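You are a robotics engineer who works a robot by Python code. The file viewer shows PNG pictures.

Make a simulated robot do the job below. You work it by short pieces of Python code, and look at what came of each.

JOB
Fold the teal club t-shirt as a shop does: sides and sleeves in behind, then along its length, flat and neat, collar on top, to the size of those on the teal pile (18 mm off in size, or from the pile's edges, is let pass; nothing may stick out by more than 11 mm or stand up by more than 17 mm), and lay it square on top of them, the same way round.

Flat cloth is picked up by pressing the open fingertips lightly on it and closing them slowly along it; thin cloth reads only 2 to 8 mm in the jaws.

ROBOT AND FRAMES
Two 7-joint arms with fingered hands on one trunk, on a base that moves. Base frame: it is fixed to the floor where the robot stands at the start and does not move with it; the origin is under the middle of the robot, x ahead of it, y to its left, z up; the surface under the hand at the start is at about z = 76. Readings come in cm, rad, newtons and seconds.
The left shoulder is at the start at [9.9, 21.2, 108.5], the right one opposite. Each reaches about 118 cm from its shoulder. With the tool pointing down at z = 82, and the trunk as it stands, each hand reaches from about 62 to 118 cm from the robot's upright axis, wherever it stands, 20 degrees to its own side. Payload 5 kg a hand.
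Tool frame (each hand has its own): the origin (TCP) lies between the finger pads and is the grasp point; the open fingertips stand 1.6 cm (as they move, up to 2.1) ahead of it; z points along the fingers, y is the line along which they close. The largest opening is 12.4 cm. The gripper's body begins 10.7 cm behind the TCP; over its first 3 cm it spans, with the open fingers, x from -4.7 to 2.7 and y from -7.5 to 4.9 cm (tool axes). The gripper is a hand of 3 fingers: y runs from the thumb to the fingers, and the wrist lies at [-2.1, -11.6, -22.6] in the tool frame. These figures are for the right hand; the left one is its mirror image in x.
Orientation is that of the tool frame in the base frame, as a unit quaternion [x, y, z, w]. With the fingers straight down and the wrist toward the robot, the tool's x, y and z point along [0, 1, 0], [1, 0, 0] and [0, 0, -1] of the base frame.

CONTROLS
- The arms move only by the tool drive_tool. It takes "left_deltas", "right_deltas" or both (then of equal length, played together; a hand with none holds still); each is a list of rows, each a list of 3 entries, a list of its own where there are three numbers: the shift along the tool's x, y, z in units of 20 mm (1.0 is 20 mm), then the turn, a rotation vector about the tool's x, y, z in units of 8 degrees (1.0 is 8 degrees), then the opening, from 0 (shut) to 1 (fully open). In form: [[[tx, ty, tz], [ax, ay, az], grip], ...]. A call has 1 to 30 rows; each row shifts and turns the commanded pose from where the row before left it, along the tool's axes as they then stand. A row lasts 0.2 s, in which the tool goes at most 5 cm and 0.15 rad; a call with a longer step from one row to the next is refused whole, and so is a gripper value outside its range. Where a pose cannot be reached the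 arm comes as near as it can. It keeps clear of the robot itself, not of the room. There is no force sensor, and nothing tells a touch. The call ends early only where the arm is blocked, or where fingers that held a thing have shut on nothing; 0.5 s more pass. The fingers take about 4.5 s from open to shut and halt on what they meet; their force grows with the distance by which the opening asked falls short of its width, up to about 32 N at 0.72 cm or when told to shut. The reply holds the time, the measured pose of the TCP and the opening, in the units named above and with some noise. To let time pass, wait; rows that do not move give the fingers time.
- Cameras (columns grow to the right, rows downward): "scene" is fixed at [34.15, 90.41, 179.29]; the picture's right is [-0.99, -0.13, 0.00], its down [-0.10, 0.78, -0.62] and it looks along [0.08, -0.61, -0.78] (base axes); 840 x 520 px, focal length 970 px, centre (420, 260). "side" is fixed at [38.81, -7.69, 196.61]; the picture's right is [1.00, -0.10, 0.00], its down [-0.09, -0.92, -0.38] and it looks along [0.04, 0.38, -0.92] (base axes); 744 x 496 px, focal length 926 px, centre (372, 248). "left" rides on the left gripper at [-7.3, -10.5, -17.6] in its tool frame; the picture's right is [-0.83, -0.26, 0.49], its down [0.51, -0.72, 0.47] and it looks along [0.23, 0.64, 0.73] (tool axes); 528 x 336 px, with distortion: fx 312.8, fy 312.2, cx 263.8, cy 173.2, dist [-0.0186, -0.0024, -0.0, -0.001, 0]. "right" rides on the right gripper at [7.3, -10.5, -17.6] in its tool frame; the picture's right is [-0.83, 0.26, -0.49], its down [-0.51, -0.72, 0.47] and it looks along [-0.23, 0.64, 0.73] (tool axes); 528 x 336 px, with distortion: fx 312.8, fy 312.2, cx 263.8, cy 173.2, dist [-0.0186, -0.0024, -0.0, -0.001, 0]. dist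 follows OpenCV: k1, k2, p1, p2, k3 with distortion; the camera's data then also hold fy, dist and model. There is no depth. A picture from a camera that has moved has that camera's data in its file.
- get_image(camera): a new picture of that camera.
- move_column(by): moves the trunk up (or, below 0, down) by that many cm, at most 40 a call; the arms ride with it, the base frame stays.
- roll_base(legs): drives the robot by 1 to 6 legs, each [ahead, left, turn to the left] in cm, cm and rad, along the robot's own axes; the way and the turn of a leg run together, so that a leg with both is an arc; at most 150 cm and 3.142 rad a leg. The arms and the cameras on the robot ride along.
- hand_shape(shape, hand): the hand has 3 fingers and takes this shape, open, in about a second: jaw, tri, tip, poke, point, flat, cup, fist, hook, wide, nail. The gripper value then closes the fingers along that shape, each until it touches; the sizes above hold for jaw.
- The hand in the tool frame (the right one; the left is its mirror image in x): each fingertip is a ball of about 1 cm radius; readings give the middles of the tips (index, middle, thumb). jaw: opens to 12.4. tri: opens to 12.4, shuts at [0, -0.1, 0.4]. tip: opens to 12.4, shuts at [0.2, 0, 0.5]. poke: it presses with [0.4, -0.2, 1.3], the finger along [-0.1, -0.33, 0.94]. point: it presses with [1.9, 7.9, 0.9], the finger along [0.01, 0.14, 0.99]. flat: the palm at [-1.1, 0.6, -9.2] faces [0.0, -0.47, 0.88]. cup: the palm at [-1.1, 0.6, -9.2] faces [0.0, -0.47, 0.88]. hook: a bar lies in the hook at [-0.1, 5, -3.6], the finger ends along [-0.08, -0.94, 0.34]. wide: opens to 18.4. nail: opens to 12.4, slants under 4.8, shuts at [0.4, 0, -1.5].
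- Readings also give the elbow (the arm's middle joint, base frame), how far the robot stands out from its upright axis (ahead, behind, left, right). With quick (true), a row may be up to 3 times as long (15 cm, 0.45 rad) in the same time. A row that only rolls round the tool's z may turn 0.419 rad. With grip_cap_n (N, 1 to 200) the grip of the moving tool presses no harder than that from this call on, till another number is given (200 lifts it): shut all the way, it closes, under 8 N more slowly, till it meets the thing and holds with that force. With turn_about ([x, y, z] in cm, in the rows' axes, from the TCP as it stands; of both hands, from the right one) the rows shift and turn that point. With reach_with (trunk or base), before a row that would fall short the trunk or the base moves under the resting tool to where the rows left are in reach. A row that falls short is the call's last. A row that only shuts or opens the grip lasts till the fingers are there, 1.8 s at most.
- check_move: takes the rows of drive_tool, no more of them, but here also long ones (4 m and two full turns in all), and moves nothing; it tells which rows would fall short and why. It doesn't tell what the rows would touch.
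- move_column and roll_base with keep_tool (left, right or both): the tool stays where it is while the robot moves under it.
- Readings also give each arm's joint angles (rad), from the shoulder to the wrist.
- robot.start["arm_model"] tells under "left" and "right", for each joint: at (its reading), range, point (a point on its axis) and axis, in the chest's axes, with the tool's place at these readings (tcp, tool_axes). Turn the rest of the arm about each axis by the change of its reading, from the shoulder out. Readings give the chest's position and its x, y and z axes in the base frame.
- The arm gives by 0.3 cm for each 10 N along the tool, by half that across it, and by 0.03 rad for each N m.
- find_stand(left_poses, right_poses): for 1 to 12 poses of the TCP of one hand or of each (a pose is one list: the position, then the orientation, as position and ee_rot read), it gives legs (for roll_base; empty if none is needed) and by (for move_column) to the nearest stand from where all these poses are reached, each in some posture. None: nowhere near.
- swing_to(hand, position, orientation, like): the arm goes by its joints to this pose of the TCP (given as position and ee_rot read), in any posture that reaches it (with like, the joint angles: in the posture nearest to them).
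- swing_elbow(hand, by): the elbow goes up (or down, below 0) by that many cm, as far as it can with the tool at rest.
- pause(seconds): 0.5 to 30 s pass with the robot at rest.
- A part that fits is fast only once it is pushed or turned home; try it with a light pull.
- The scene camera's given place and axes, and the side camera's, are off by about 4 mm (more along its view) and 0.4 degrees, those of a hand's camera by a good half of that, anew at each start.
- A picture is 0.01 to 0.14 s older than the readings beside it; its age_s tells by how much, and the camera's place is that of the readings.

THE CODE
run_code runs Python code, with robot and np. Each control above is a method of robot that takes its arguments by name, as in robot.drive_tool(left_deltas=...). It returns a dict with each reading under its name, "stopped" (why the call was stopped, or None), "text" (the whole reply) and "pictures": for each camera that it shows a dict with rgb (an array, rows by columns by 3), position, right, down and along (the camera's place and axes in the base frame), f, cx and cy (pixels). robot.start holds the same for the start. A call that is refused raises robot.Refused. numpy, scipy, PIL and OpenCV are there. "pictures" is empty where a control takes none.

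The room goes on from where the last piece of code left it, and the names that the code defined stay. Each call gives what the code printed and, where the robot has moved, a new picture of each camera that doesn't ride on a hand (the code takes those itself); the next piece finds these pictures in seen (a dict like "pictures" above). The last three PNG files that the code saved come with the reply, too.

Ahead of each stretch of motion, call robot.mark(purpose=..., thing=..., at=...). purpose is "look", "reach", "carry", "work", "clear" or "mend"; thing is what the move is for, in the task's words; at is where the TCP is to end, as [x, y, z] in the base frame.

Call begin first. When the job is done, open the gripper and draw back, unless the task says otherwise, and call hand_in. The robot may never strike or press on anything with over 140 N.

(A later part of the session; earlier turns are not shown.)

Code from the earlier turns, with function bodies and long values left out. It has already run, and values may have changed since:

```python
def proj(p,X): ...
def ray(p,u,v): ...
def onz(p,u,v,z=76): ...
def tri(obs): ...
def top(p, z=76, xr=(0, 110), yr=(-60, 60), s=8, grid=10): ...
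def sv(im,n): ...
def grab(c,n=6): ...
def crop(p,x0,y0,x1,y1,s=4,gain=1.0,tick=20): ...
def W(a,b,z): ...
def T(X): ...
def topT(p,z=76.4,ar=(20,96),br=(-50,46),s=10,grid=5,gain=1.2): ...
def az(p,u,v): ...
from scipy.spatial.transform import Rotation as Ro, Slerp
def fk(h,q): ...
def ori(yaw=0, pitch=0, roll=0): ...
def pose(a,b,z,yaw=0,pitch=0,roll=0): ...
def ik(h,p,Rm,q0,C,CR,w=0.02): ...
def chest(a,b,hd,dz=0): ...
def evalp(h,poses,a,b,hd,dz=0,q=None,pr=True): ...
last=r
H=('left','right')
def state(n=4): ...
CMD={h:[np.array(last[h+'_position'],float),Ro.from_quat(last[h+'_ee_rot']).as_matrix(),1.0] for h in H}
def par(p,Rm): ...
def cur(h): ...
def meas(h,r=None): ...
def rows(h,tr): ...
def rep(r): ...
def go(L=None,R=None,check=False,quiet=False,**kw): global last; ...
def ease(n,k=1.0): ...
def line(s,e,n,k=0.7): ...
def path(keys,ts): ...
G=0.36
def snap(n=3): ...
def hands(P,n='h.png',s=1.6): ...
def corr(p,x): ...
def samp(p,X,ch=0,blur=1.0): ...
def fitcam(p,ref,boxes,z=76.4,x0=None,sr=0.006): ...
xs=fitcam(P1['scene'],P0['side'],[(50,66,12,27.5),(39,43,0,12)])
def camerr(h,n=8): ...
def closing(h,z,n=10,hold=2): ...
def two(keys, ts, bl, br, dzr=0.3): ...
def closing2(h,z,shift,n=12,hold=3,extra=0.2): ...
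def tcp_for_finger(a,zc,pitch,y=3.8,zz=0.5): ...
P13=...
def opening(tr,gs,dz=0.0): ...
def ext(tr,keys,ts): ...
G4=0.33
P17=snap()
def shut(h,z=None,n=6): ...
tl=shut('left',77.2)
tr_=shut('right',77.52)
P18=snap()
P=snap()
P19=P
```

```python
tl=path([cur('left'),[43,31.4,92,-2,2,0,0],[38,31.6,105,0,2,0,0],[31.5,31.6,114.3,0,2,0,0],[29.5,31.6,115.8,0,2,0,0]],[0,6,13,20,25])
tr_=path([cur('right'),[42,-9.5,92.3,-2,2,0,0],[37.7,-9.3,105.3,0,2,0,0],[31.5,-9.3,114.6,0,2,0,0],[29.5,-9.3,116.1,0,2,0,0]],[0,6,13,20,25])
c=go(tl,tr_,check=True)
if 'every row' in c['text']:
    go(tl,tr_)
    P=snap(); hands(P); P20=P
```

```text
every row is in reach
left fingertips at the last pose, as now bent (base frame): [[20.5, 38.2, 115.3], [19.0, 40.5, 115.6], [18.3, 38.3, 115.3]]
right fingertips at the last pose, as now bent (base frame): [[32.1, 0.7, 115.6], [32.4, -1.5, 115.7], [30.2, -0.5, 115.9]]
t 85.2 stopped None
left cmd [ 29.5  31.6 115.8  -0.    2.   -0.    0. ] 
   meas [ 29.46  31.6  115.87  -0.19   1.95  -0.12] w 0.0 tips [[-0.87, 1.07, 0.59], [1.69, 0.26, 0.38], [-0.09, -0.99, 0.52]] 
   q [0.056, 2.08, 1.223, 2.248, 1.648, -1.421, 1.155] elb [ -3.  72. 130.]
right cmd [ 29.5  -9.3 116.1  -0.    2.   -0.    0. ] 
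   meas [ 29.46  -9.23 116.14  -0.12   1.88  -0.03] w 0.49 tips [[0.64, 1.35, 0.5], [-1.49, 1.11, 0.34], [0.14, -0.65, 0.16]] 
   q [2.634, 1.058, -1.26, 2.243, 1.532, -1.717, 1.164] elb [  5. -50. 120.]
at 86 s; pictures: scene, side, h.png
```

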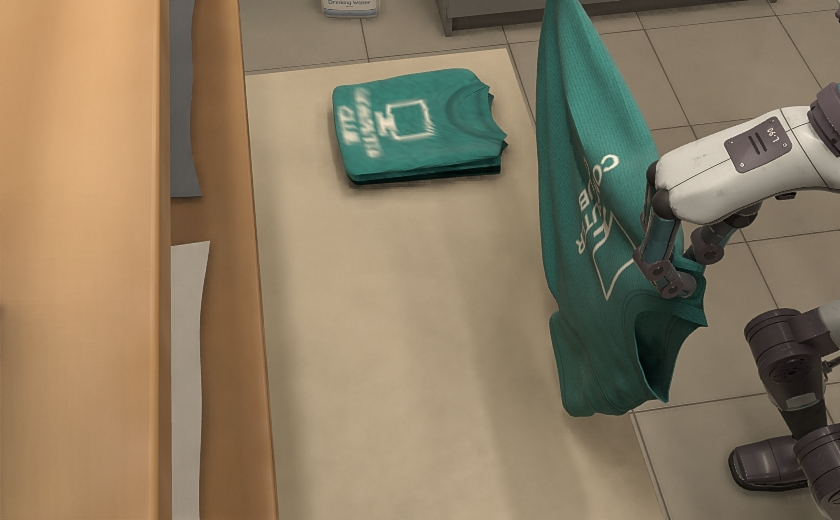

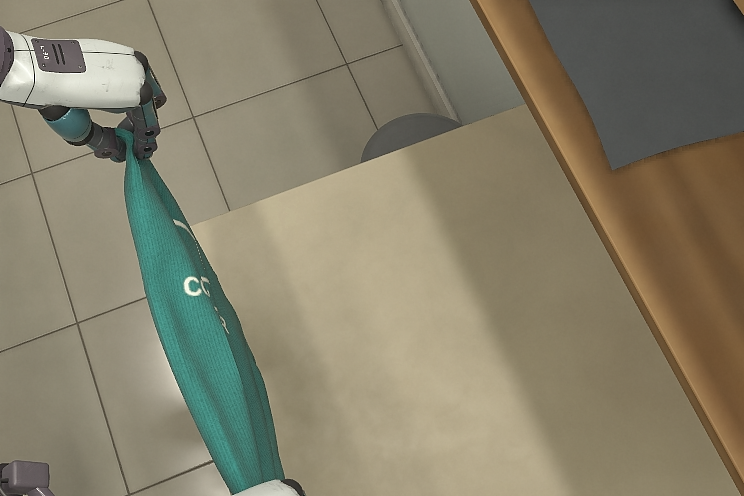

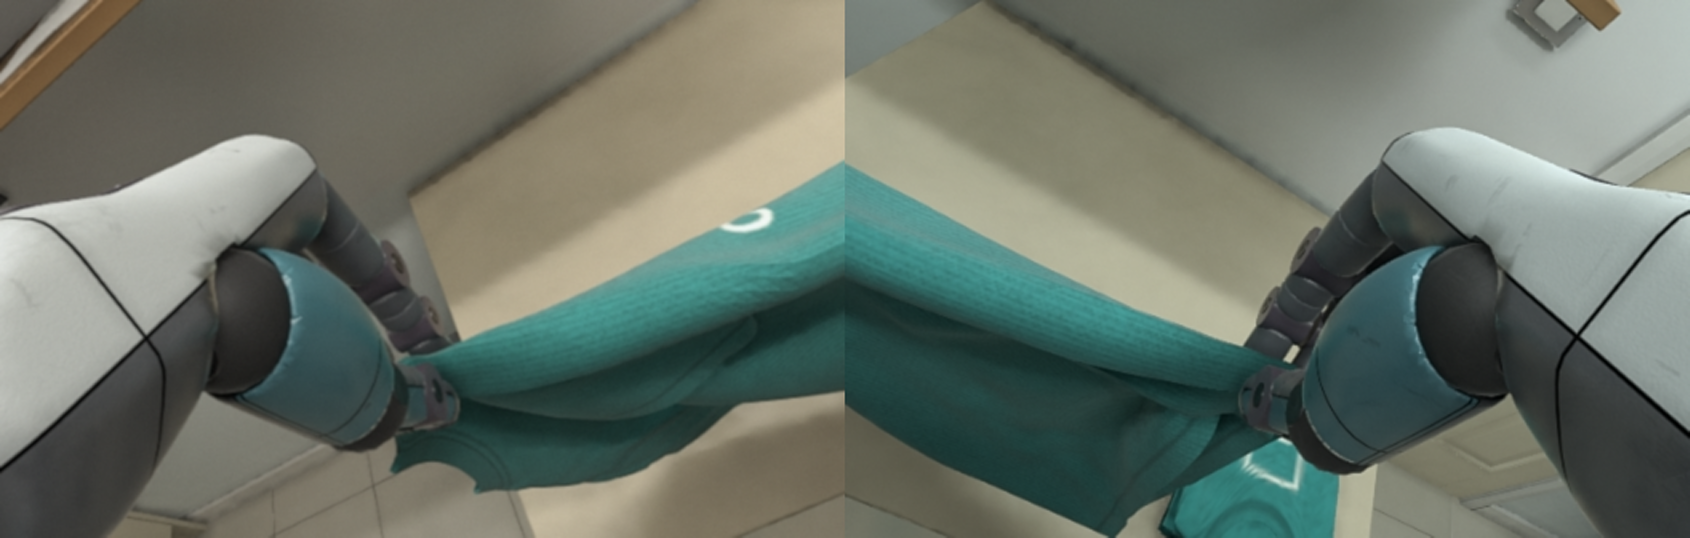

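```python
def evalseq(h,keys,a,b,hd,q,dz=0,n=3):
    C,CR=chest(a,b,hd,dz); out=[]
    prev=None
    for k in keys:
        k=np.array(k,float); seq=[k]*2 if prev is None else list(np.linspace(prev,k,n+1)[1:])
        for s in seq:
            for _ in range(2): q,e,m=ik(h,W(*s[:3]),ori(*s[3:6]),q,C,CR)
        out.append('%s%.2f/j%d'%('!' if e>0.2 else '',m.min(),m.argmin())); prev=k
    return q,' '.join(out)
qL=np.array(last['left_joint angles']);qR=np.array(last['right_joint angles'])
op12L=[[29.5,31.6,116,0,2,0],[68,31.6,78.6,0,-12,0],[32,25,77.5,0,2,0],[48,25,94,0,0,0],[65,25,79,0,-10,0]]
op12R=[[29.5,-9.3,116,0,2,0],[68,-9.3,78.6,0,-12,0],[42,-10,77.5,0,2,0],[48,-10,85,0,0,0],[56,-10,79,0,-10,0]]
op34L=[[50.5,-10,77.5,75,2,0],[50.5,10,92,75,0,0],[50.5,34,80,75,-10,0],[50.5,15,77.5,75,2,0],[40,12,103,60,10,0],[30,-19.5,107,-15,0,0],[54,-19.5,82,-15,-15,0]]
op34R=[[67,-10,77.5,105,2,0],[67,10,92,105,0,0],[67,34,80,105,-10,0],[67,15,77.5,105,2,0],[56,8,103,90,10,0],[30,-36,107,15,0,0],[54,-36,82,15,-15,0]]
for a,b,hd in [(-28,11,0),(-26,-3,0),(-22,-12,10),(-18,-20,20),(-12,-30,35),(-22,-25,10),(-22,-28,25)]:
    print((a,b,hd))
    for h,k1,k2,q in (('left',op12L,op34L,qL),('right',op12R,op34R,qR)):
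        q1,s1=evalseq(h,k1,a,b,hd,q); q2,s2=evalseq(h,k2,a,b,hd,q1); print('   ',h[0],s1,'  ||  ',s2)
print('cabinet',T(onz(P20['scene'],447,35,0)),T(onz(P20['scene'],775,2,0)))
sv(np.hstack([crop(P20['right'],180,250,340,336,4,1.4),crop(P13['right'],230,250,390,336,4,1.4)]),'a.png')
```

```text
(-28, 11, 0)
    l 0.26/j3 0.00/j1 0.09/j3 0.25/j1 0.00/j1   ||   !0.00/j1 !0.00/j1 0.13/j1 !0.00/j1 !0.00/j1 !0.00/j1 !0.00/j1
    r 0.26/j3 0.81/j5 0.33/j3 0.49/j3 0.73/j5   ||   0.31/j5 0.36/j5 !0.08/j1 0.24/j3 0.62/j5 0.44/j3 0.72/j5
(-26, -3, 0)
    l 0.29/j3 0.16/j1 0.06/j3 0.47/j3 0.17/j1   ||   !0.00/j1 !0.00/j1 0.34/j1 0.00/j1 0.00/j1 !0.00/j1 !0.00/j1
    r 0.24/j5 0.78/j5 0.32/j3 0.47/j3 0.69/j5   ||   0.45/j5 0.31/j1 !0.00/j1 !0.13/j3 0.77/j0 0.23/j3 0.73/j5
(-22, -12, 10)
    l 0.37/j3 0.06/j1 0.12/j3 0.44/j1 0.09/j1   ||   !0.00/j1 !0.00/j1 0.28/j1 0.00/j1 0.00/j1 !0.00/j1 !0.00/j1
    r 0.15/j5 0.74/j5 0.20/j3 0.34/j3 0.63/j5   ||   0.65/j5 0.59/j5 !0.02/j1 0.50/j1 0.81/j0 0.03/j3 0.60/j3
(-18, -20, 20)
    l 0.47/j3 !0.00/j1 0.21/j3 0.37/j1 0.00/j1   ||   !0.00/j1 !0.00/j1 0.19/j1 !0.00/j1 0.01/j1 !0.00/j1 !0.00/j1
    r 0.08/j5 0.69/j5 0.13/j3 0.24/j3 0.52/j3   ||   0.82/j5 0.70/j5 !0.10/j1 0.71/j1 0.81/j0 !0.00/j3 0.39/j3
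(-12, -30, 35)
    l 0.54/j1 !0.00/j1 0.37/j3 0.21/j1 !0.00/j1   ||   !0.00/j1 !0.00/j1 0.03/j1 !0.00/j1 0.00/j1 !0.00/j1 !0.00/j1
    r 0.00/j5 0.62/j5 0.06/j3 0.14/j3 0.37/j3   ||   0.87/j3 0.81/j0 !0.12/j3 0.96/j5 0.71/j3 !0.00/j3 0.14/j3
(-22, -25, 10)
    l 0.55/j5 0.10/j1 0.29/j3 0.59/j1 0.17/j1   ||   !0.00/j1 0.10/j1 0.38/j1 0.13/j1 0.23/j1 0.08/j1 !0.00/j1
    r 0.17/j5 0.73/j5 0.38/j3 0.49/j5 0.62/j5   ||   0.73/j5 0.22/j1 !0.00/j1 !0.12/j1 0.68/j1 0.00/j3 0.59/j3
(-22, -28, 25)
    l 0.56/j1 !0.00/j1 0.45/j3 0.24/j1 !0.00/j1   ||   !0.00/j1 !0.00/j1 0.06/j1 !0.00/j1 0.03/j1 !0.00/j1 !0.00/j1
    r 0.09/j5 0.71/j5 0.28/j3 0.39/j3 0.58/j5   ||   0.80/j5 0.66/j5 !0.12/j3 0.55/j3 0.77/j0 !0.00/j3 0.46/j3
cabinet [  15.05498048 -143.56769577    0.        ] [ -84.23856774 -143.01861187    0.        ]
at 86 s; pictures: a.png
```

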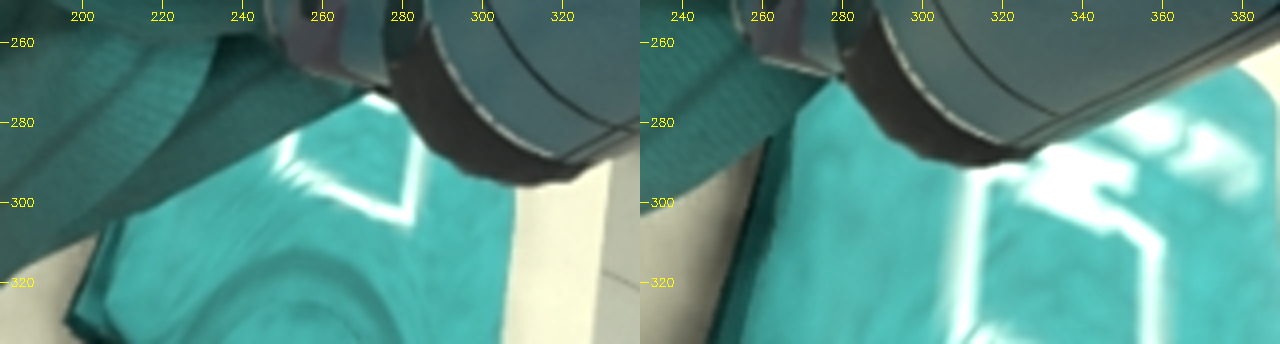

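```python
qn=np.array([2.1,1.0,-1.6,2.0,0.85,-1.2,1.2])
for a,b,hd in [(-26,-5,0),(-24,-12,0),(-24,-18,5),(-22,-18,10),(-22,-25,10),(-20,-22,20),(-26,-20,15)]:
    print((a,b,hd))
    q1,s1=evalseq('left',op12L,a,b,hd,qL); _,s0=evalseq('left',op12L[2:],a,b,hd,qn); q2,s2=evalseq('left',op34L,a,b,hd,qn); print('   l',s1,' | ',s0,'  ||  ',s2)
    q1,s1=evalseq('right',op12R,a,b,hd,qR); q2,s2=evalseq('right',op34R,a,b,hd,q1); print('   r',s1,'  ||  ',s2)
Sx=corr(P20['scene'],xs)
print('monitor top-right',[ (T(X).round(2),e) for X,e in [tri([(P20['scene'],421,100),(P20['right'],281.5,304.5)])]])
print('monitor top-left',[ (T(X).round(2),e) for X,e in [tri([(P20['scene'],433,133),(P20['right'],249,291.5)])]])
print('monitor bottom-right',[ (T(X).round(2),e) for X,e in [tri([(P20['scene'],387,105),(P13['right'],358.5,309.5)])]])
print('monitor bottom-left',[ (T(X).round(2),e) for X,e in [tri([(P20['scene'],396.5,138),(P13['right'],313,292.5)])]])
```

```text
(-26, -5, 0)
   l 0.31/j3 0.18/j1 0.08/j3 0.48/j3 0.19/j1  |  0.08/j3 0.48/j3 0.83/j5   ||   0.26/j5 0.23/j5 0.41/j5 0.26/j5 0.08/j5 0.38/j0 0.64/j1
   r 0.24/j5 0.78/j5 0.33/j3 0.48/j3 0.68/j5   ||   0.46/j5 0.19/j3 !0.00/j1 !0.12/j3 0.74/j1 0.21/j3 0.73/j5
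(-24, -12, 0)
   l 0.35/j3 0.26/j1 0.10/j3 0.48/j3 0.28/j1  |  0.10/j3 0.48/j3 0.85/j5   ||   0.26/j5 0.21/j5 0.42/j5 0.24/j5 0.04/j5 0.26/j3 0.69/j5
   r 0.23/j5 0.72/j1 0.35/j3 0.49/j3 0.66/j5   ||   0.53/j5 0.12/j1 !0.00/j1 !0.08/j1 0.65/j1 0.12/j3 0.71/j5
(-24, -18, 5)
   l 0.46/j3 0.17/j1 0.20/j3 0.58/j3 0.21/j1  |  0.20/j3 0.58/j3 0.88/j5   ||   0.26/j5 0.24/j5 0.47/j5 0.27/j5 0.07/j5 0.24/j3 0.70/j5
   r 0.20/j5 0.74/j1 0.37/j3 0.51/j3 0.65/j5   ||   0.58/j5 !0.13/j3 !0.00/j1 !0.11/j1 0.67/j1 0.07/j3 0.69/j3
(-22, -18, 10)
   l 0.45/j3 0.09/j1 0.19/j3 0.52/j1 0.13/j1  |  0.19/j3 0.57/j3 0.87/j5   ||   0.27/j5 0.26/j5 0.48/j5 0.28/j5 0.10/j5 0.24/j3 0.69/j1
   r 0.16/j5 0.73/j5 0.28/j3 0.40/j3 0.63/j5   ||   0.70/j5 0.47/j1 !0.00/j1 0.33/j1 0.74/j0 0.00/j3 0.58/j3
(-22, -25, 10)
   l 0.55/j5 0.10/j1 0.29/j3 0.59/j1 0.17/j1  |  0.29/j3 0.66/j3 0.90/j5   ||   0.26/j5 0.26/j5 0.52/j5 0.30/j5 0.10/j5 0.18/j3 0.71/j5
   r 0.17/j5 0.73/j5 0.38/j3 0.49/j5 0.62/j5   ||   0.73/j5 0.22/j1 !0.00/j1 !0.12/j1 0.68/j1 0.00/j3 0.59/j3
(-20, -22, 20)
   l 0.53/j3 !0.00/j1 0.27/j3 0.35/j1 !0.00/j1  |  0.27/j3 0.66/j3 0.89/j5   ||   0.28/j5 0.30/j5 0.53/j5 0.32/j5 0.17/j5 0.25/j3 0.56/j1
   r 0.09/j5 0.70/j5 0.19/j3 0.31/j3 0.59/j5   ||   0.76/j5 0.66/j5 !0.10/j1 0.62/j1 0.79/j0 !0.00/j3 0.44/j3
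(-26, -20, 15)
   l 0.58/j3 !0.00/j1 0.34/j3 0.35/j1 !0.00/j1  |  0.34/j3 0.74/j3 0.89/j0   ||   0.27/j5 0.30/j5 0.53/j5 0.33/j5 0.17/j5 0.35/j3 0.57/j1
   r 0.15/j5 0.75/j5 0.34/j3 0.47/j3 0.63/j5   ||   0.65/j5 0.38/j3 !0.06/j1 !0.12/j3 0.77/j0 0.04/j3 0.65/j3
monitor top-right [(array([ 41.11, -31.39,  79.75]), [array([-0.8, -1. ]), array([-0.9,  0.4])])]
monitor top-left [(array([ 40.55, -24.12,  79.78]), [array([-1.1, -1.1]), array([-1. ,  0.5])])]
monitor bottom-right [(array([ 46.24, -31.15,  79.72]), [array([-0.4, -1.1]), array([-1.2, -0. ])])]
monitor bottom-left [(array([ 45.77, -24.42,  79.12]), [array([-0.2, -0.3]), array([-0.3, -0. ])])]
at 86 s; pictures: none, as the robot has not moved
```

```python
robot.mark(purpose="mend",thing="teal club t-shirt: lay it flat, face down, first side folded in",at=[float(x) for x in W(68,-9.3,78.8)])
r=robot.roll_base(legs=[[2.5,-19,0]],keep_tool="both"); last=r; rep(r); print(r['robot x, y, heading'],r['chest position'])
P=snap(); P21=P
```

```text
t 90.3 stopped None
left cmd [ 29.5  31.6 115.8  -0.    2.   -0.    0. ] 
   meas [ 29.51  31.46 115.83  -0.19   1.97   0.04] w 0.0 tips [[-0.87, 1.07, 0.59], [1.69, 0.26, 0.38], [-0.09, -0.99, 0.52]] 
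   q [0.152, 1.693, 1.187, 2.183, 1.625, -1.562, 0.724] elb [-11.  60. 116.]
right cmd [ 29.5  -9.3 116.1  -0.    2.   -0.    0. ] 
   meas [ 29.53  -9.31 116.09  -0.03   2.16   0.18] w 0.49 tips [[0.64, 1.35, 0.5], [-1.49, 1.11, 0.34], [0.14, -0.65, 0.16]] 
   q [2.693, 0.632, -1.307, 2.21, 1.529, -1.777, 1.552] elb [ 19. -55. 128.]
[-22.88, -15.26, 0.294] [-14.61, -12.68, 109.59]
at 91 s; pictures: scene, side
```

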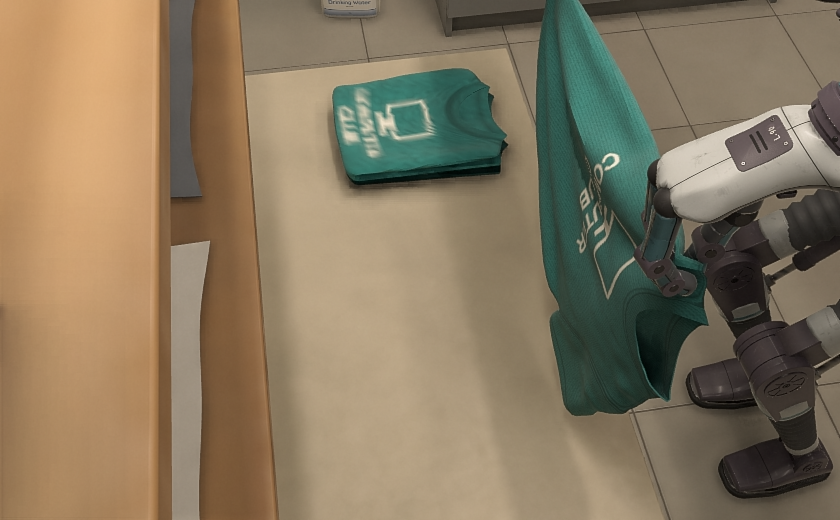

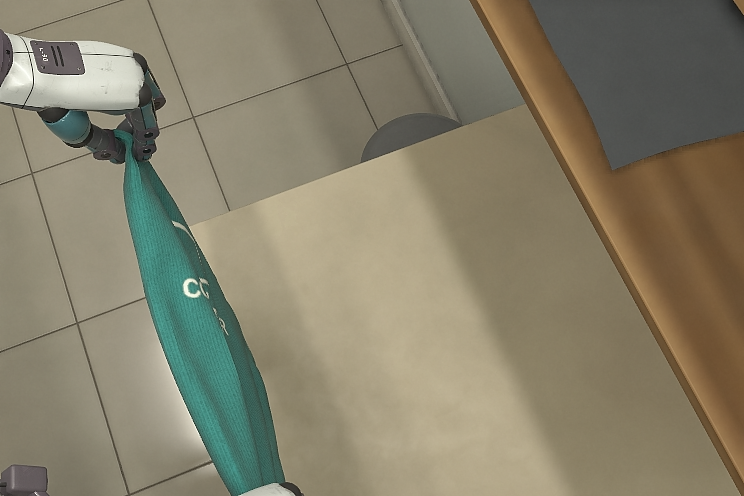

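```python
keys=[(33,113.6,2,0),(42,104.5,0,0),(52,94,-5,0),(62,83.3,-12,0),(66.8,79.1,-17,0),(68.8,78.5,-18,0)]
tl,tr_=two(keys,[4,10,16,22,26,30],31.6,-9.3)
c=go(tl,tr_,check=True)
if 'every row' in c['text']:
    go(tl,tr_)
    P=snap(); hands(P); P22=P
    sv(np.hstack([topT(P['side'],76.6,(24,80),(-18,44),11,5),topT(P['scene'],76.2,(24,80),(-18,34),11,5)]),'a.png')
```

```text
every row is in reach
left fingertips at the last pose, as now bent (base frame): [[58.0, 49.1, 77.6], [56.6, 51.4, 78.2], [55.8, 49.3, 78.4]]
right fingertips at the last pose, as now bent (base frame): [[69.6, 12.1, 78.1], [70.0, 9.9, 78.3], [68.0, 11.0, 79.0]]
t 97.5 stopped None
left cmd [ 68.8  31.6  78.5   0.  -18.    0.    0. ] 
   meas [ 68.77  31.26  78.58  -0.05 -18.16   0.11] w 0.0 tips [[-0.89, 0.99, 0.63], [1.68, 0.21, 0.29], [-0.09, -0.99, 0.52]] 
   q [-0.735, 2.452, 1.019, 1.042, 1.827, -0.979, 0.304] elb [ 22.  41. 114.]
right cmd [ 68.8  -9.3  78.8   0.  -18.    0.    0. ] 
   meas [ 68.99  -9.08  79.01   0.04 -17.55   0.28] w 0.0 tips [[0.96, 0.48, 0.33], [-1.59, 1.31, 0.58], [-0.72, 0.11, -0.1]] 
   q [2.155, 0.291, -1.583, 1.065, 1.302, -1.283, 0.813] elb [ 31. -40. 106.]
at 98 s; pictures: scene, side, h.png, a.png
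```

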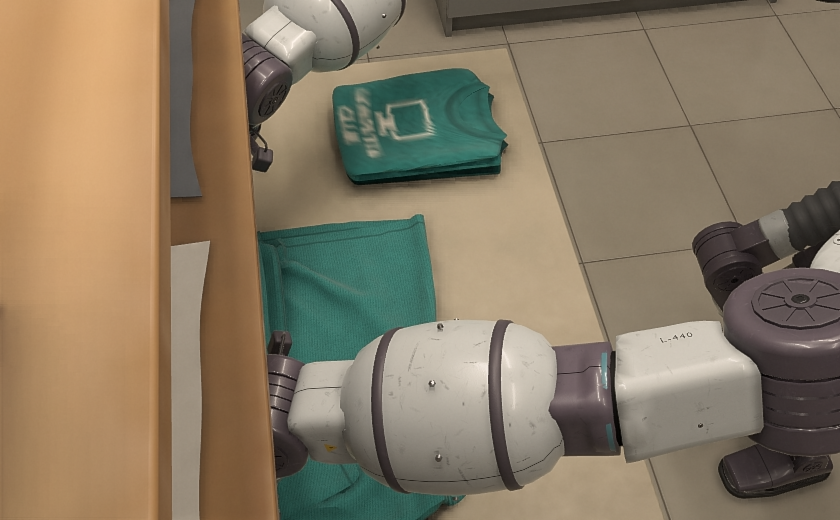

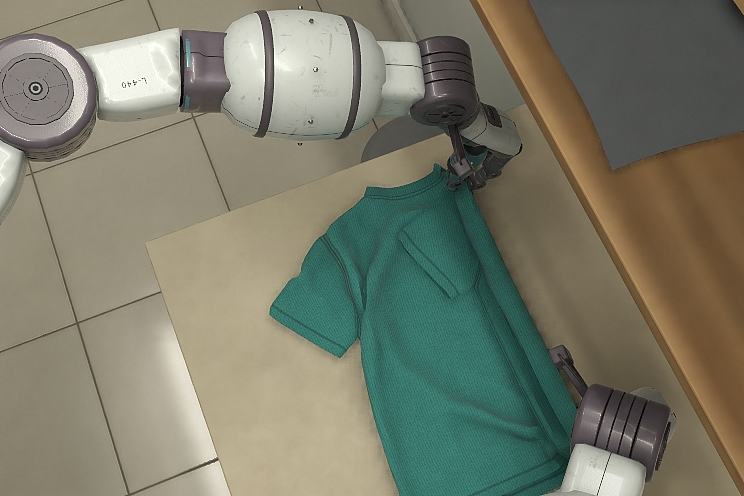

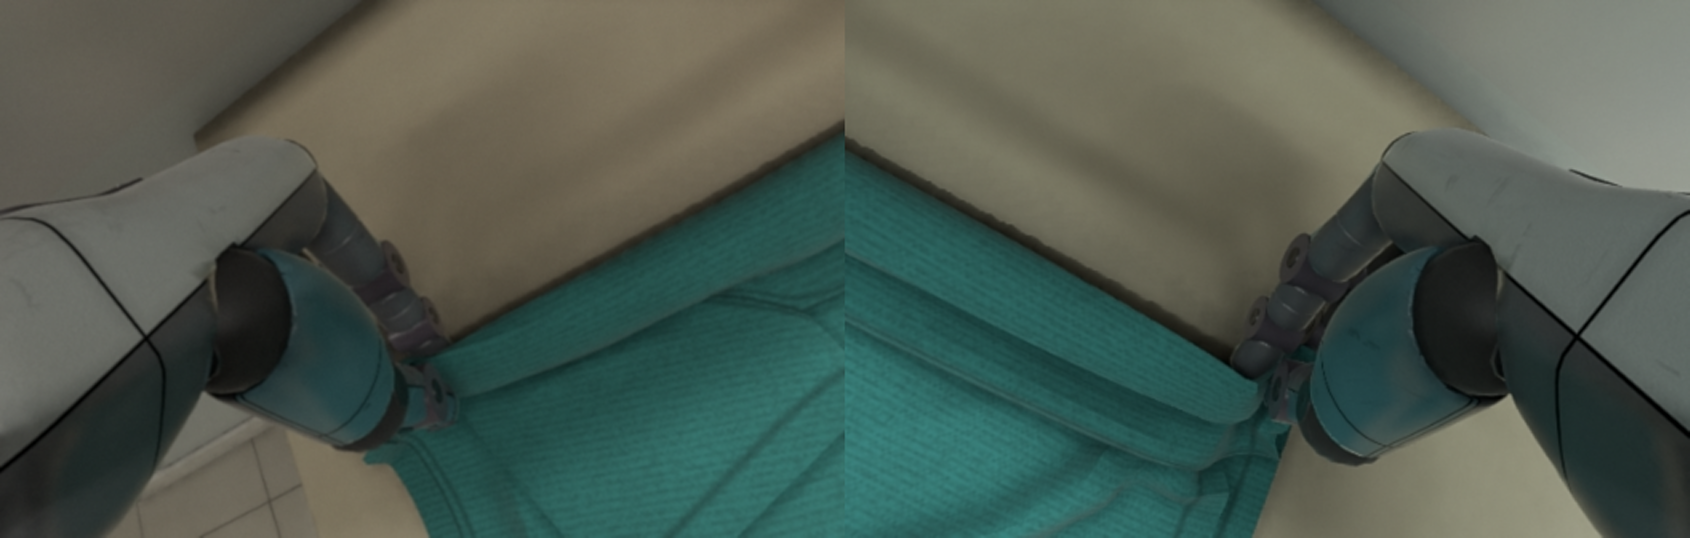

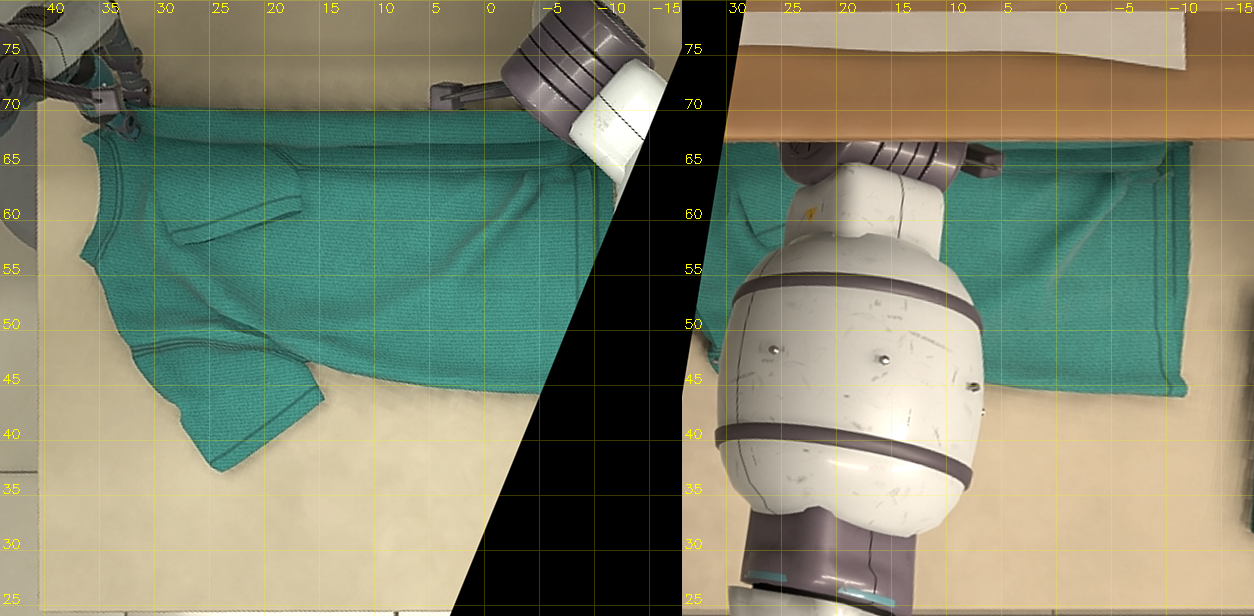

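```python
robot.mark(purpose="clear",thing="teal club t-shirt, first fold",at=[float(x) for x in W(68,-8,84)])
keys=[(68.8,78.6,-18,0.13),(68.9,79.0,-18,0.24),(68.8,81.5,-14,0.3),(67.5,84,-8,0.3)]
tl,tr_=two(keys,[2,5,8,11],31.6,-9.3)
tl[:2,6]=tr_[:2,6]=0.13
go(tl,tr_)
P=snap(); hands(P); P23=P
sv(topT(P['side'],76.8,(32,80),(-16,42),18,2),'a.png')
```

```text
t 101.7 stopped None
left cmd [67.5 31.6 84.  -0.  -8.   0.   0.3] 
   meas [67.52 31.25 83.99 -0.06 -8.1   0.12] w 3.71 tips [[-0.91, 2.83, 0.52], [1.51, 2.88, 0.57], [-0.02, -2.94, 0.39]] 
   q [-0.599, 2.332, 0.97, 1.29, 1.665, -0.848, 0.482] elb [ 18.  46. 118.]
right cmd [67.5 -9.3 84.3 -0.  -8.   0.   0.3] 
   meas [67.68 -9.22 84.43  0.1  -7.93  0.11] w 3.58 tips [[0.81, 2.78, 0.49], [-1.53, 2.75, 0.49], [-0.12, -3.03, 0.37]] 
   q [2.222, 0.391, -1.602, 1.307, 1.176, -1.25, 0.986] elb [ 29. -44. 109.]
at 102 s; pictures: scene, side, h.png, a.png
```

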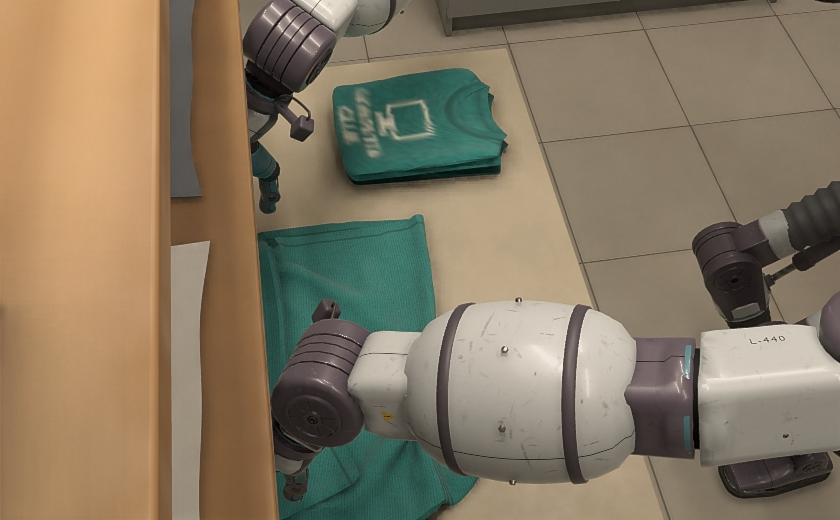

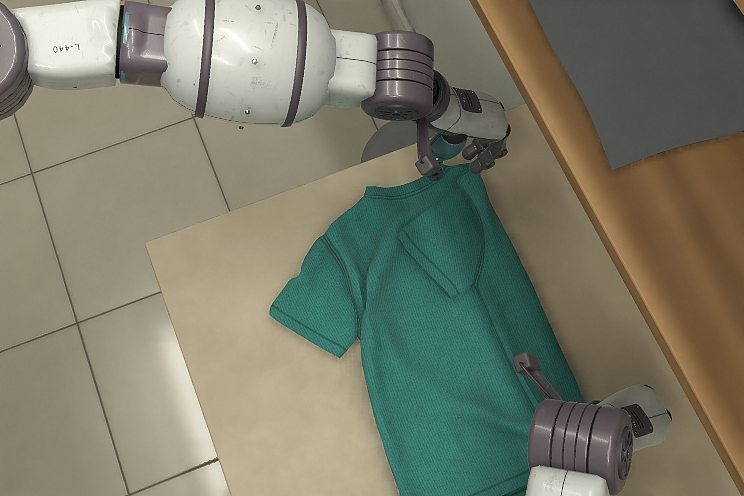

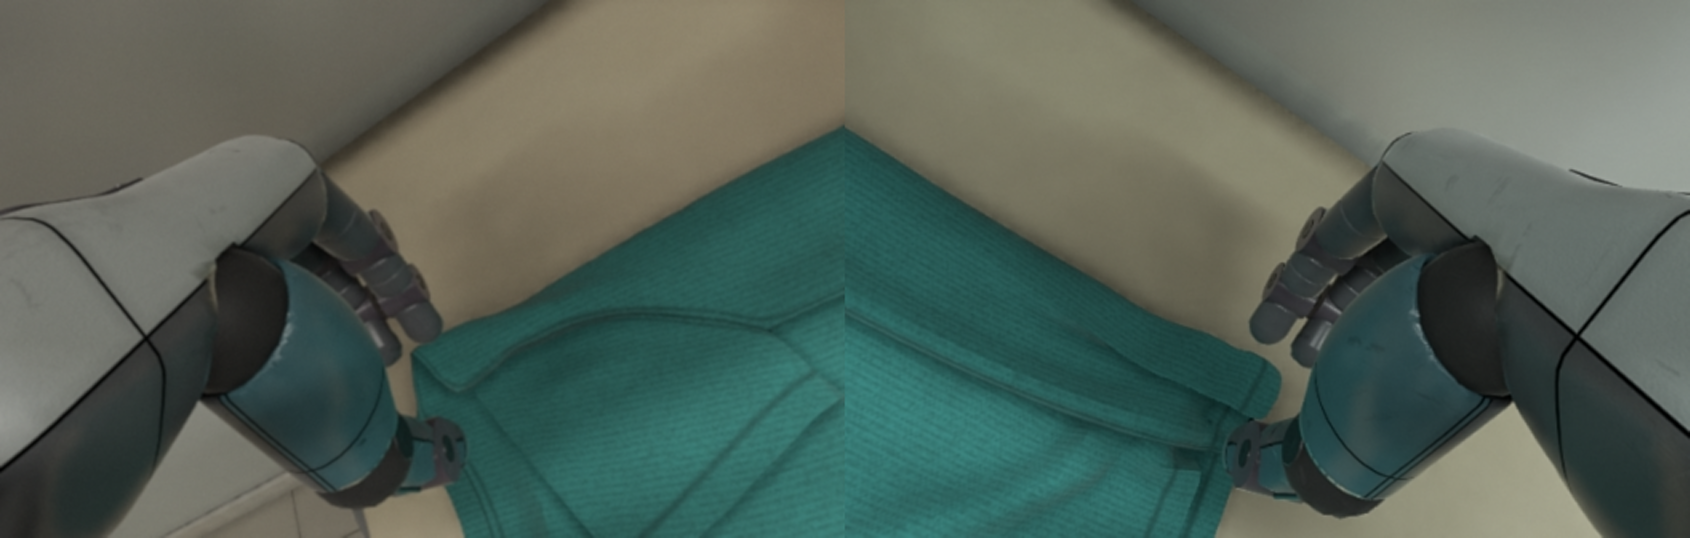

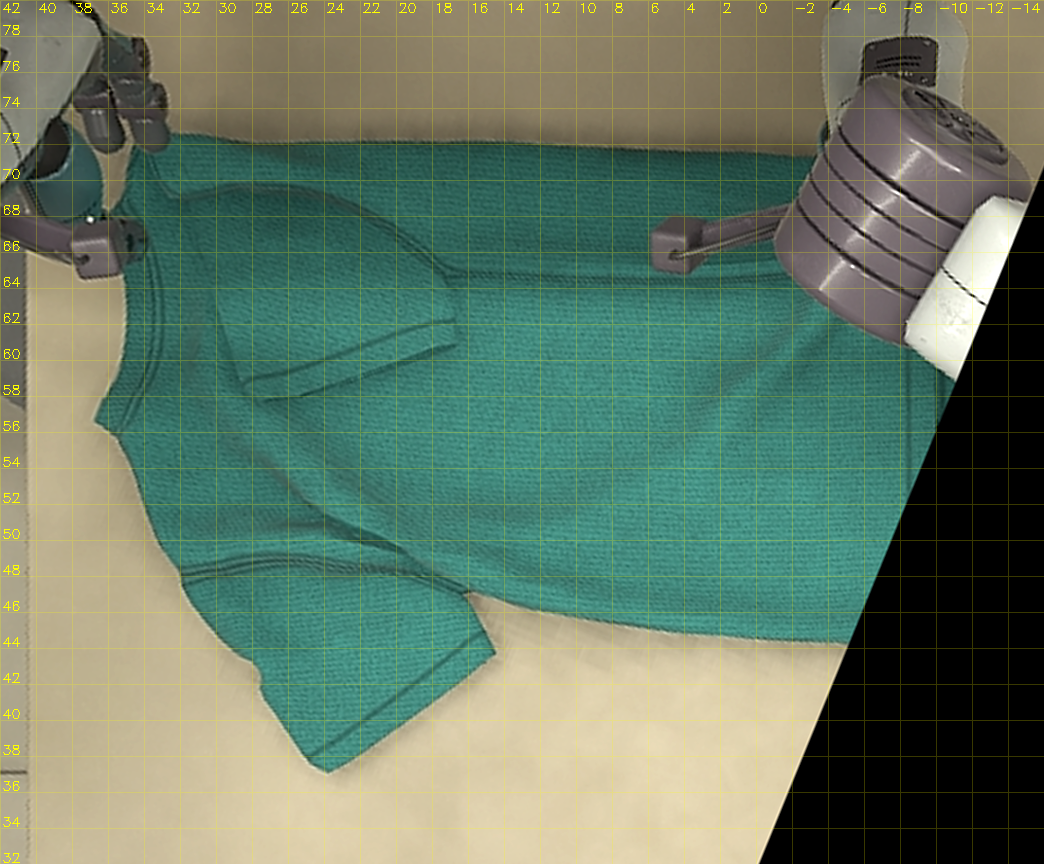

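```python
robot.mark(purpose="reach",thing="teal club t-shirt: second sleeve's tip and hem corner",at=[float(x) for x in W(45.6,-9.5,77.5)])
G5=0.28
tl=path([cur('left'),[55,28,86,0,-3,0,G5+.02],[41,23.6,84,0,1.5,0,G5],[39,23,81.5,0,1.5,0,G5]],[0,6,12,16])
tr_=path([cur('right'),[58,-9.4,86,0,-3,0,G5+.02],[47.2,-9.5,84,0,1.5,0,G5],[45.7,-9.5,81.8,0,1.5,0,G5]],[0,6,12,16])
tl[:,6]=tr_[:,6]=0.3
go(tl,tr_)
P=snap(); hands(P); P24=P
sv(topT(P['side'],76.8,(32,80),(-16,42),18,2),'a.png')
sv(np.hstack([topT(P['left'],76.0,(30,60),(8,38),22,2),topT(P['right'],76.3,(30,60),(-20,10),22,2)]),'b.png')
```

```text
t 105.5 stopped None
left cmd [39.  23.  81.5 -0.   1.5  0.   0.3] 
   meas [38.97 22.75 81.54 -0.02  1.6  -0.24] w 3.71 tips [[-0.91, 2.83, 0.52], [1.51, 2.88, 0.57], [-0.02, -2.94, 0.39]] 
   q [-0.382, 1.869, 0.834, 2.293, 0.901, -1.0, 1.243] elb [ -0.  58. 115.]
right cmd [45.7 -9.5 81.8 -0.   1.5  0.   0.3] 
   meas [45.85 -9.39 81.82 -0.19  1.51  0.27] w 3.58 tips [[0.81, 2.78, 0.49], [-1.53, 2.75, 0.49], [-0.12, -3.03, 0.37]] 
   q [2.217, 0.635, -1.677, 2.079, 0.855, -1.417, 1.534] elb [ 25. -55. 108.]
at 105 s; pictures: scene, side, h.png, a.png, b.png
```

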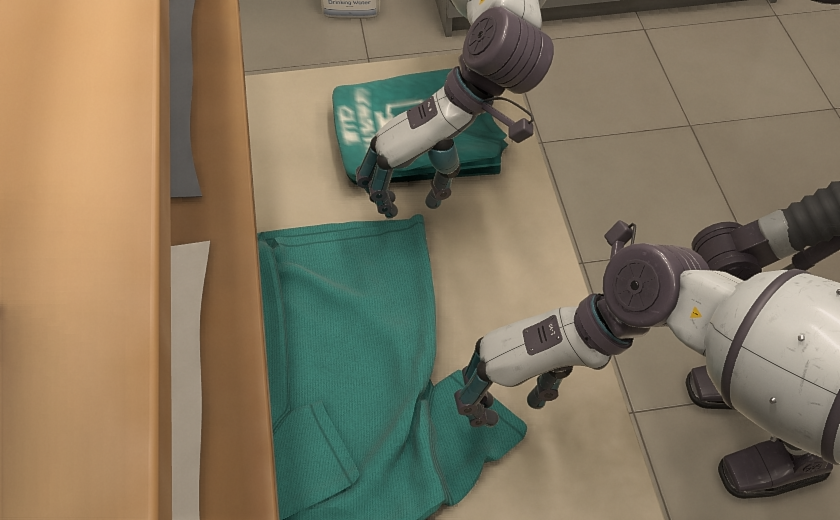

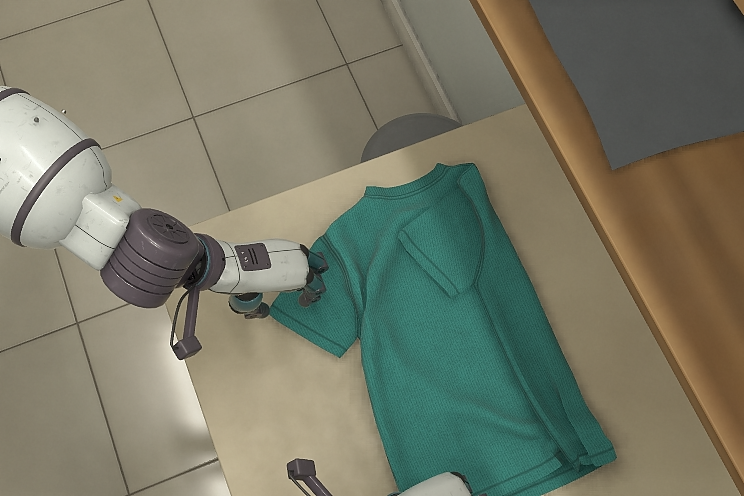

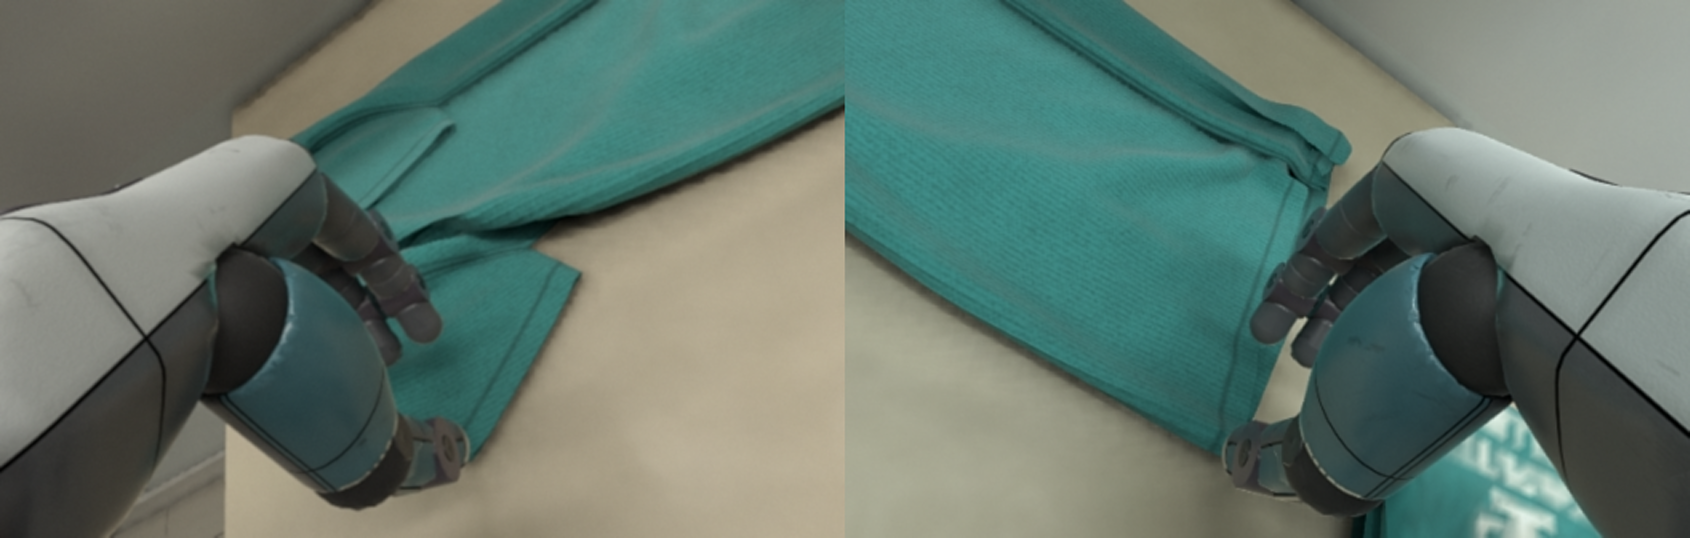

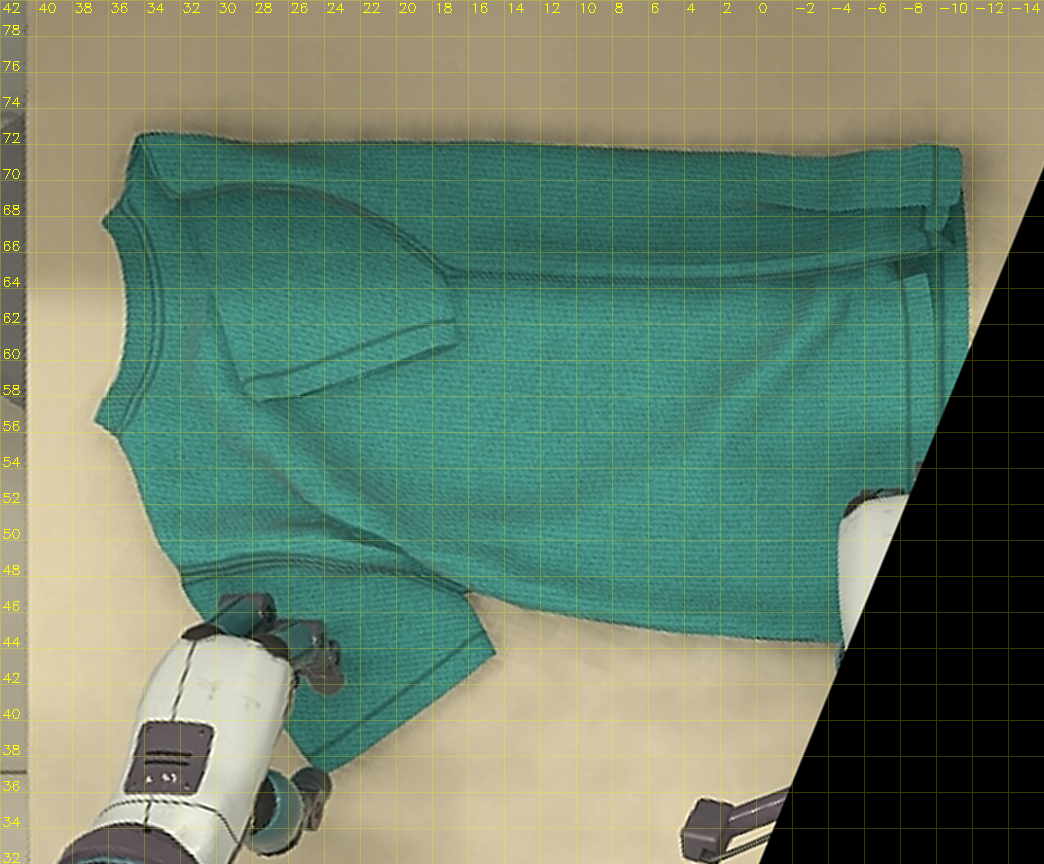

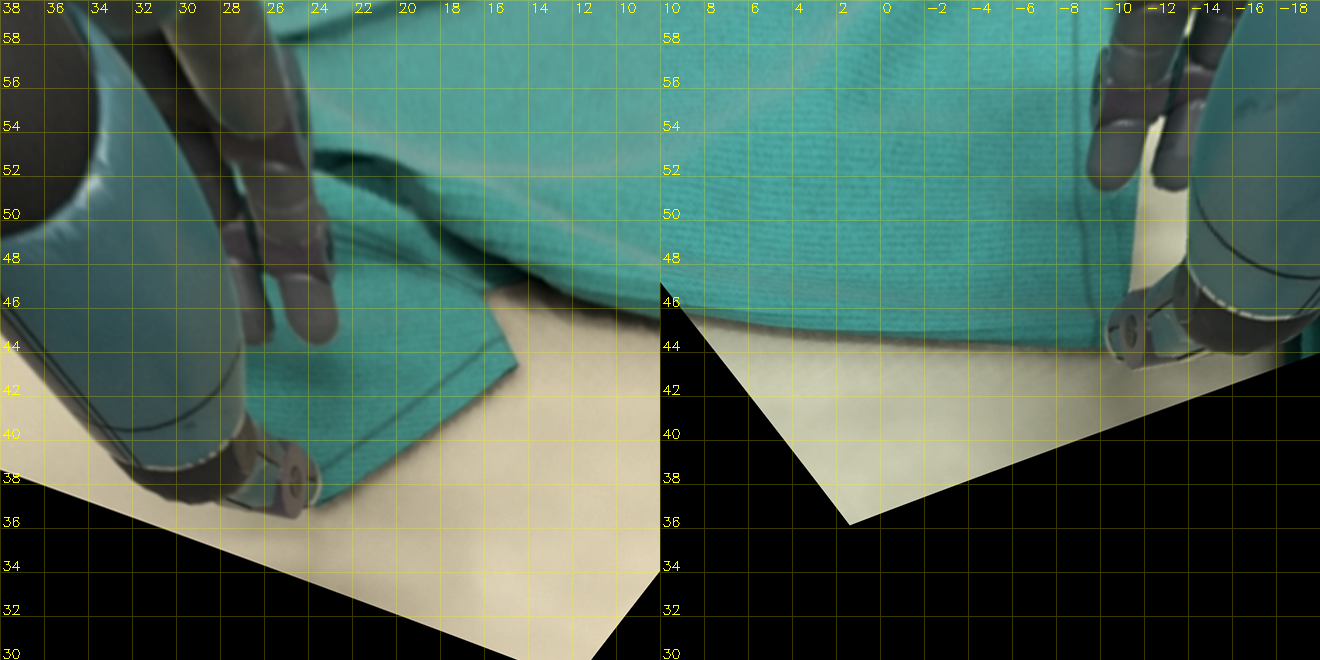

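```python
def sync():
    for h in H: CMD[h]=[np.array(last[h+'_position'],float),Ro.from_quat(last[h+'_ee_rot']).as_matrix(),CMD[h][2]]
sync()
go(line(cur('left'),[38.9,22.9,77.15,0,1,0,0.3],7),line(cur('right'),[45.7,-8.2,77.45,0,1,0,0.3],7))
zl,zr=meas('left')[2],meas('right')[2]
print(zl-77.15,zr-77.45)
if zl-77.15>0.12 and zr-77.45>0.12:
    robot.mark(purpose="work",thing="teal club t-shirt: fold the second side and sleeve in behind",at=[float(x) for x in W(53,-10.5,79)])
    go(shut('left',zl-0.25,5),shut('right',zr-0.25,5))
    P25=snap()
    go(line(cur('left'),[37,23.1,80.3,0,1,0,0],5),line(cur('right'),[44.5,-9.4,80.0,0,1,0,0],5))
P=snap(); P26=P
sv(topT(P['side'],76.8,(26,80),(-16,42),16,2),'a.png'); hands(P)
```

```text
t 107.3 stopped None
left cmd [38.9  22.9  77.15  0.    1.   -0.    0.3 ] 
   meas [38.86 22.87 77.4  -0.03  0.96 -0.14] w 3.75 tips [[-0.91, 2.83, 0.52], [1.51, 2.88, 0.57], [0.01, -2.91, 0.33]] 
   q [-0.452, 1.892, 0.801, 2.272, 0.808, -0.951, 1.304] elb [  1.  58. 114.]
right cmd [45.7  -8.2  77.45  0.    1.   -0.    0.3 ] 
   meas [45.68 -8.26 77.71  0.29  1.51  0.27] w 3.63 tips [[0.81, 2.78, 0.49], [-1.61, 2.9, 0.49], [-0.12, -3.03, 0.37]] 
   q [2.166, 0.606, -1.716, 2.056, 0.785, -1.391, 1.564] elb [ 25. -53. 106.]
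0.25 0.2599999999999909
t 110.0 stopped None
left cmd [38.9  22.9  77.15  0.    1.   -0.    0.  ] 
   meas [38.84 22.98 77.29 -0.03  0.8  -0.12] w 0.66 tips [[-0.8, 1.07, 0.47], [1.52, 1.0, 0.25], [0.09, -0.2, 0.03]] 
   q [-0.452, 1.89, 0.799, 2.272, 0.812, -0.951, 1.3] elb [  1.  58. 114.]
right cmd [45.7  -8.2  77.46  0.    1.   -0.    0.  ] 
   meas [45.71 -8.24 77.63  0.29  1.51  0.27] w 0.62 tips [[0.77, 1.11, 0.42], [-1.45, 1.04, 0.25], [-0.08, -0.59, 0.01]] 
   q [2.164, 0.606, -1.717, 2.056, 0.784, -1.391, 1.564] elb [ 25. -53. 106.]
t 112.0 stopped None
left cmd [37.  23.1 80.3  0.   1.  -0.   0. ] 
   meas [36.97 23.12 80.25 -0.03  0.73 -0.03] w 0.4 tips [[-0.57, 0.86, 0.31], [1.45, 1.04, 0.23], [0.14, -0.25, 0.0]] 
   q [-0.384, 1.841, 0.801, 2.325, 0.871, -1.004, 1.25] elb [ -2.  59. 114.]
right cmd [44.5 -9.4 80.   0.   1.  -0.   0. ] 
   meas [44.55 -9.37 79.98  0.29  1.4   0.04] w 0.0 tips [[1.16, 0.62, 0.4], [-1.58, 0.97, 0.48], [-0.21, -0.31, 0.08]] 
   q [2.192, 0.637, -1.702, 2.103, 0.817, -1.412, 1.559] elb [ 24. -55. 108.]
at 112 s; pictures: scene, side, a.png, h.png
```

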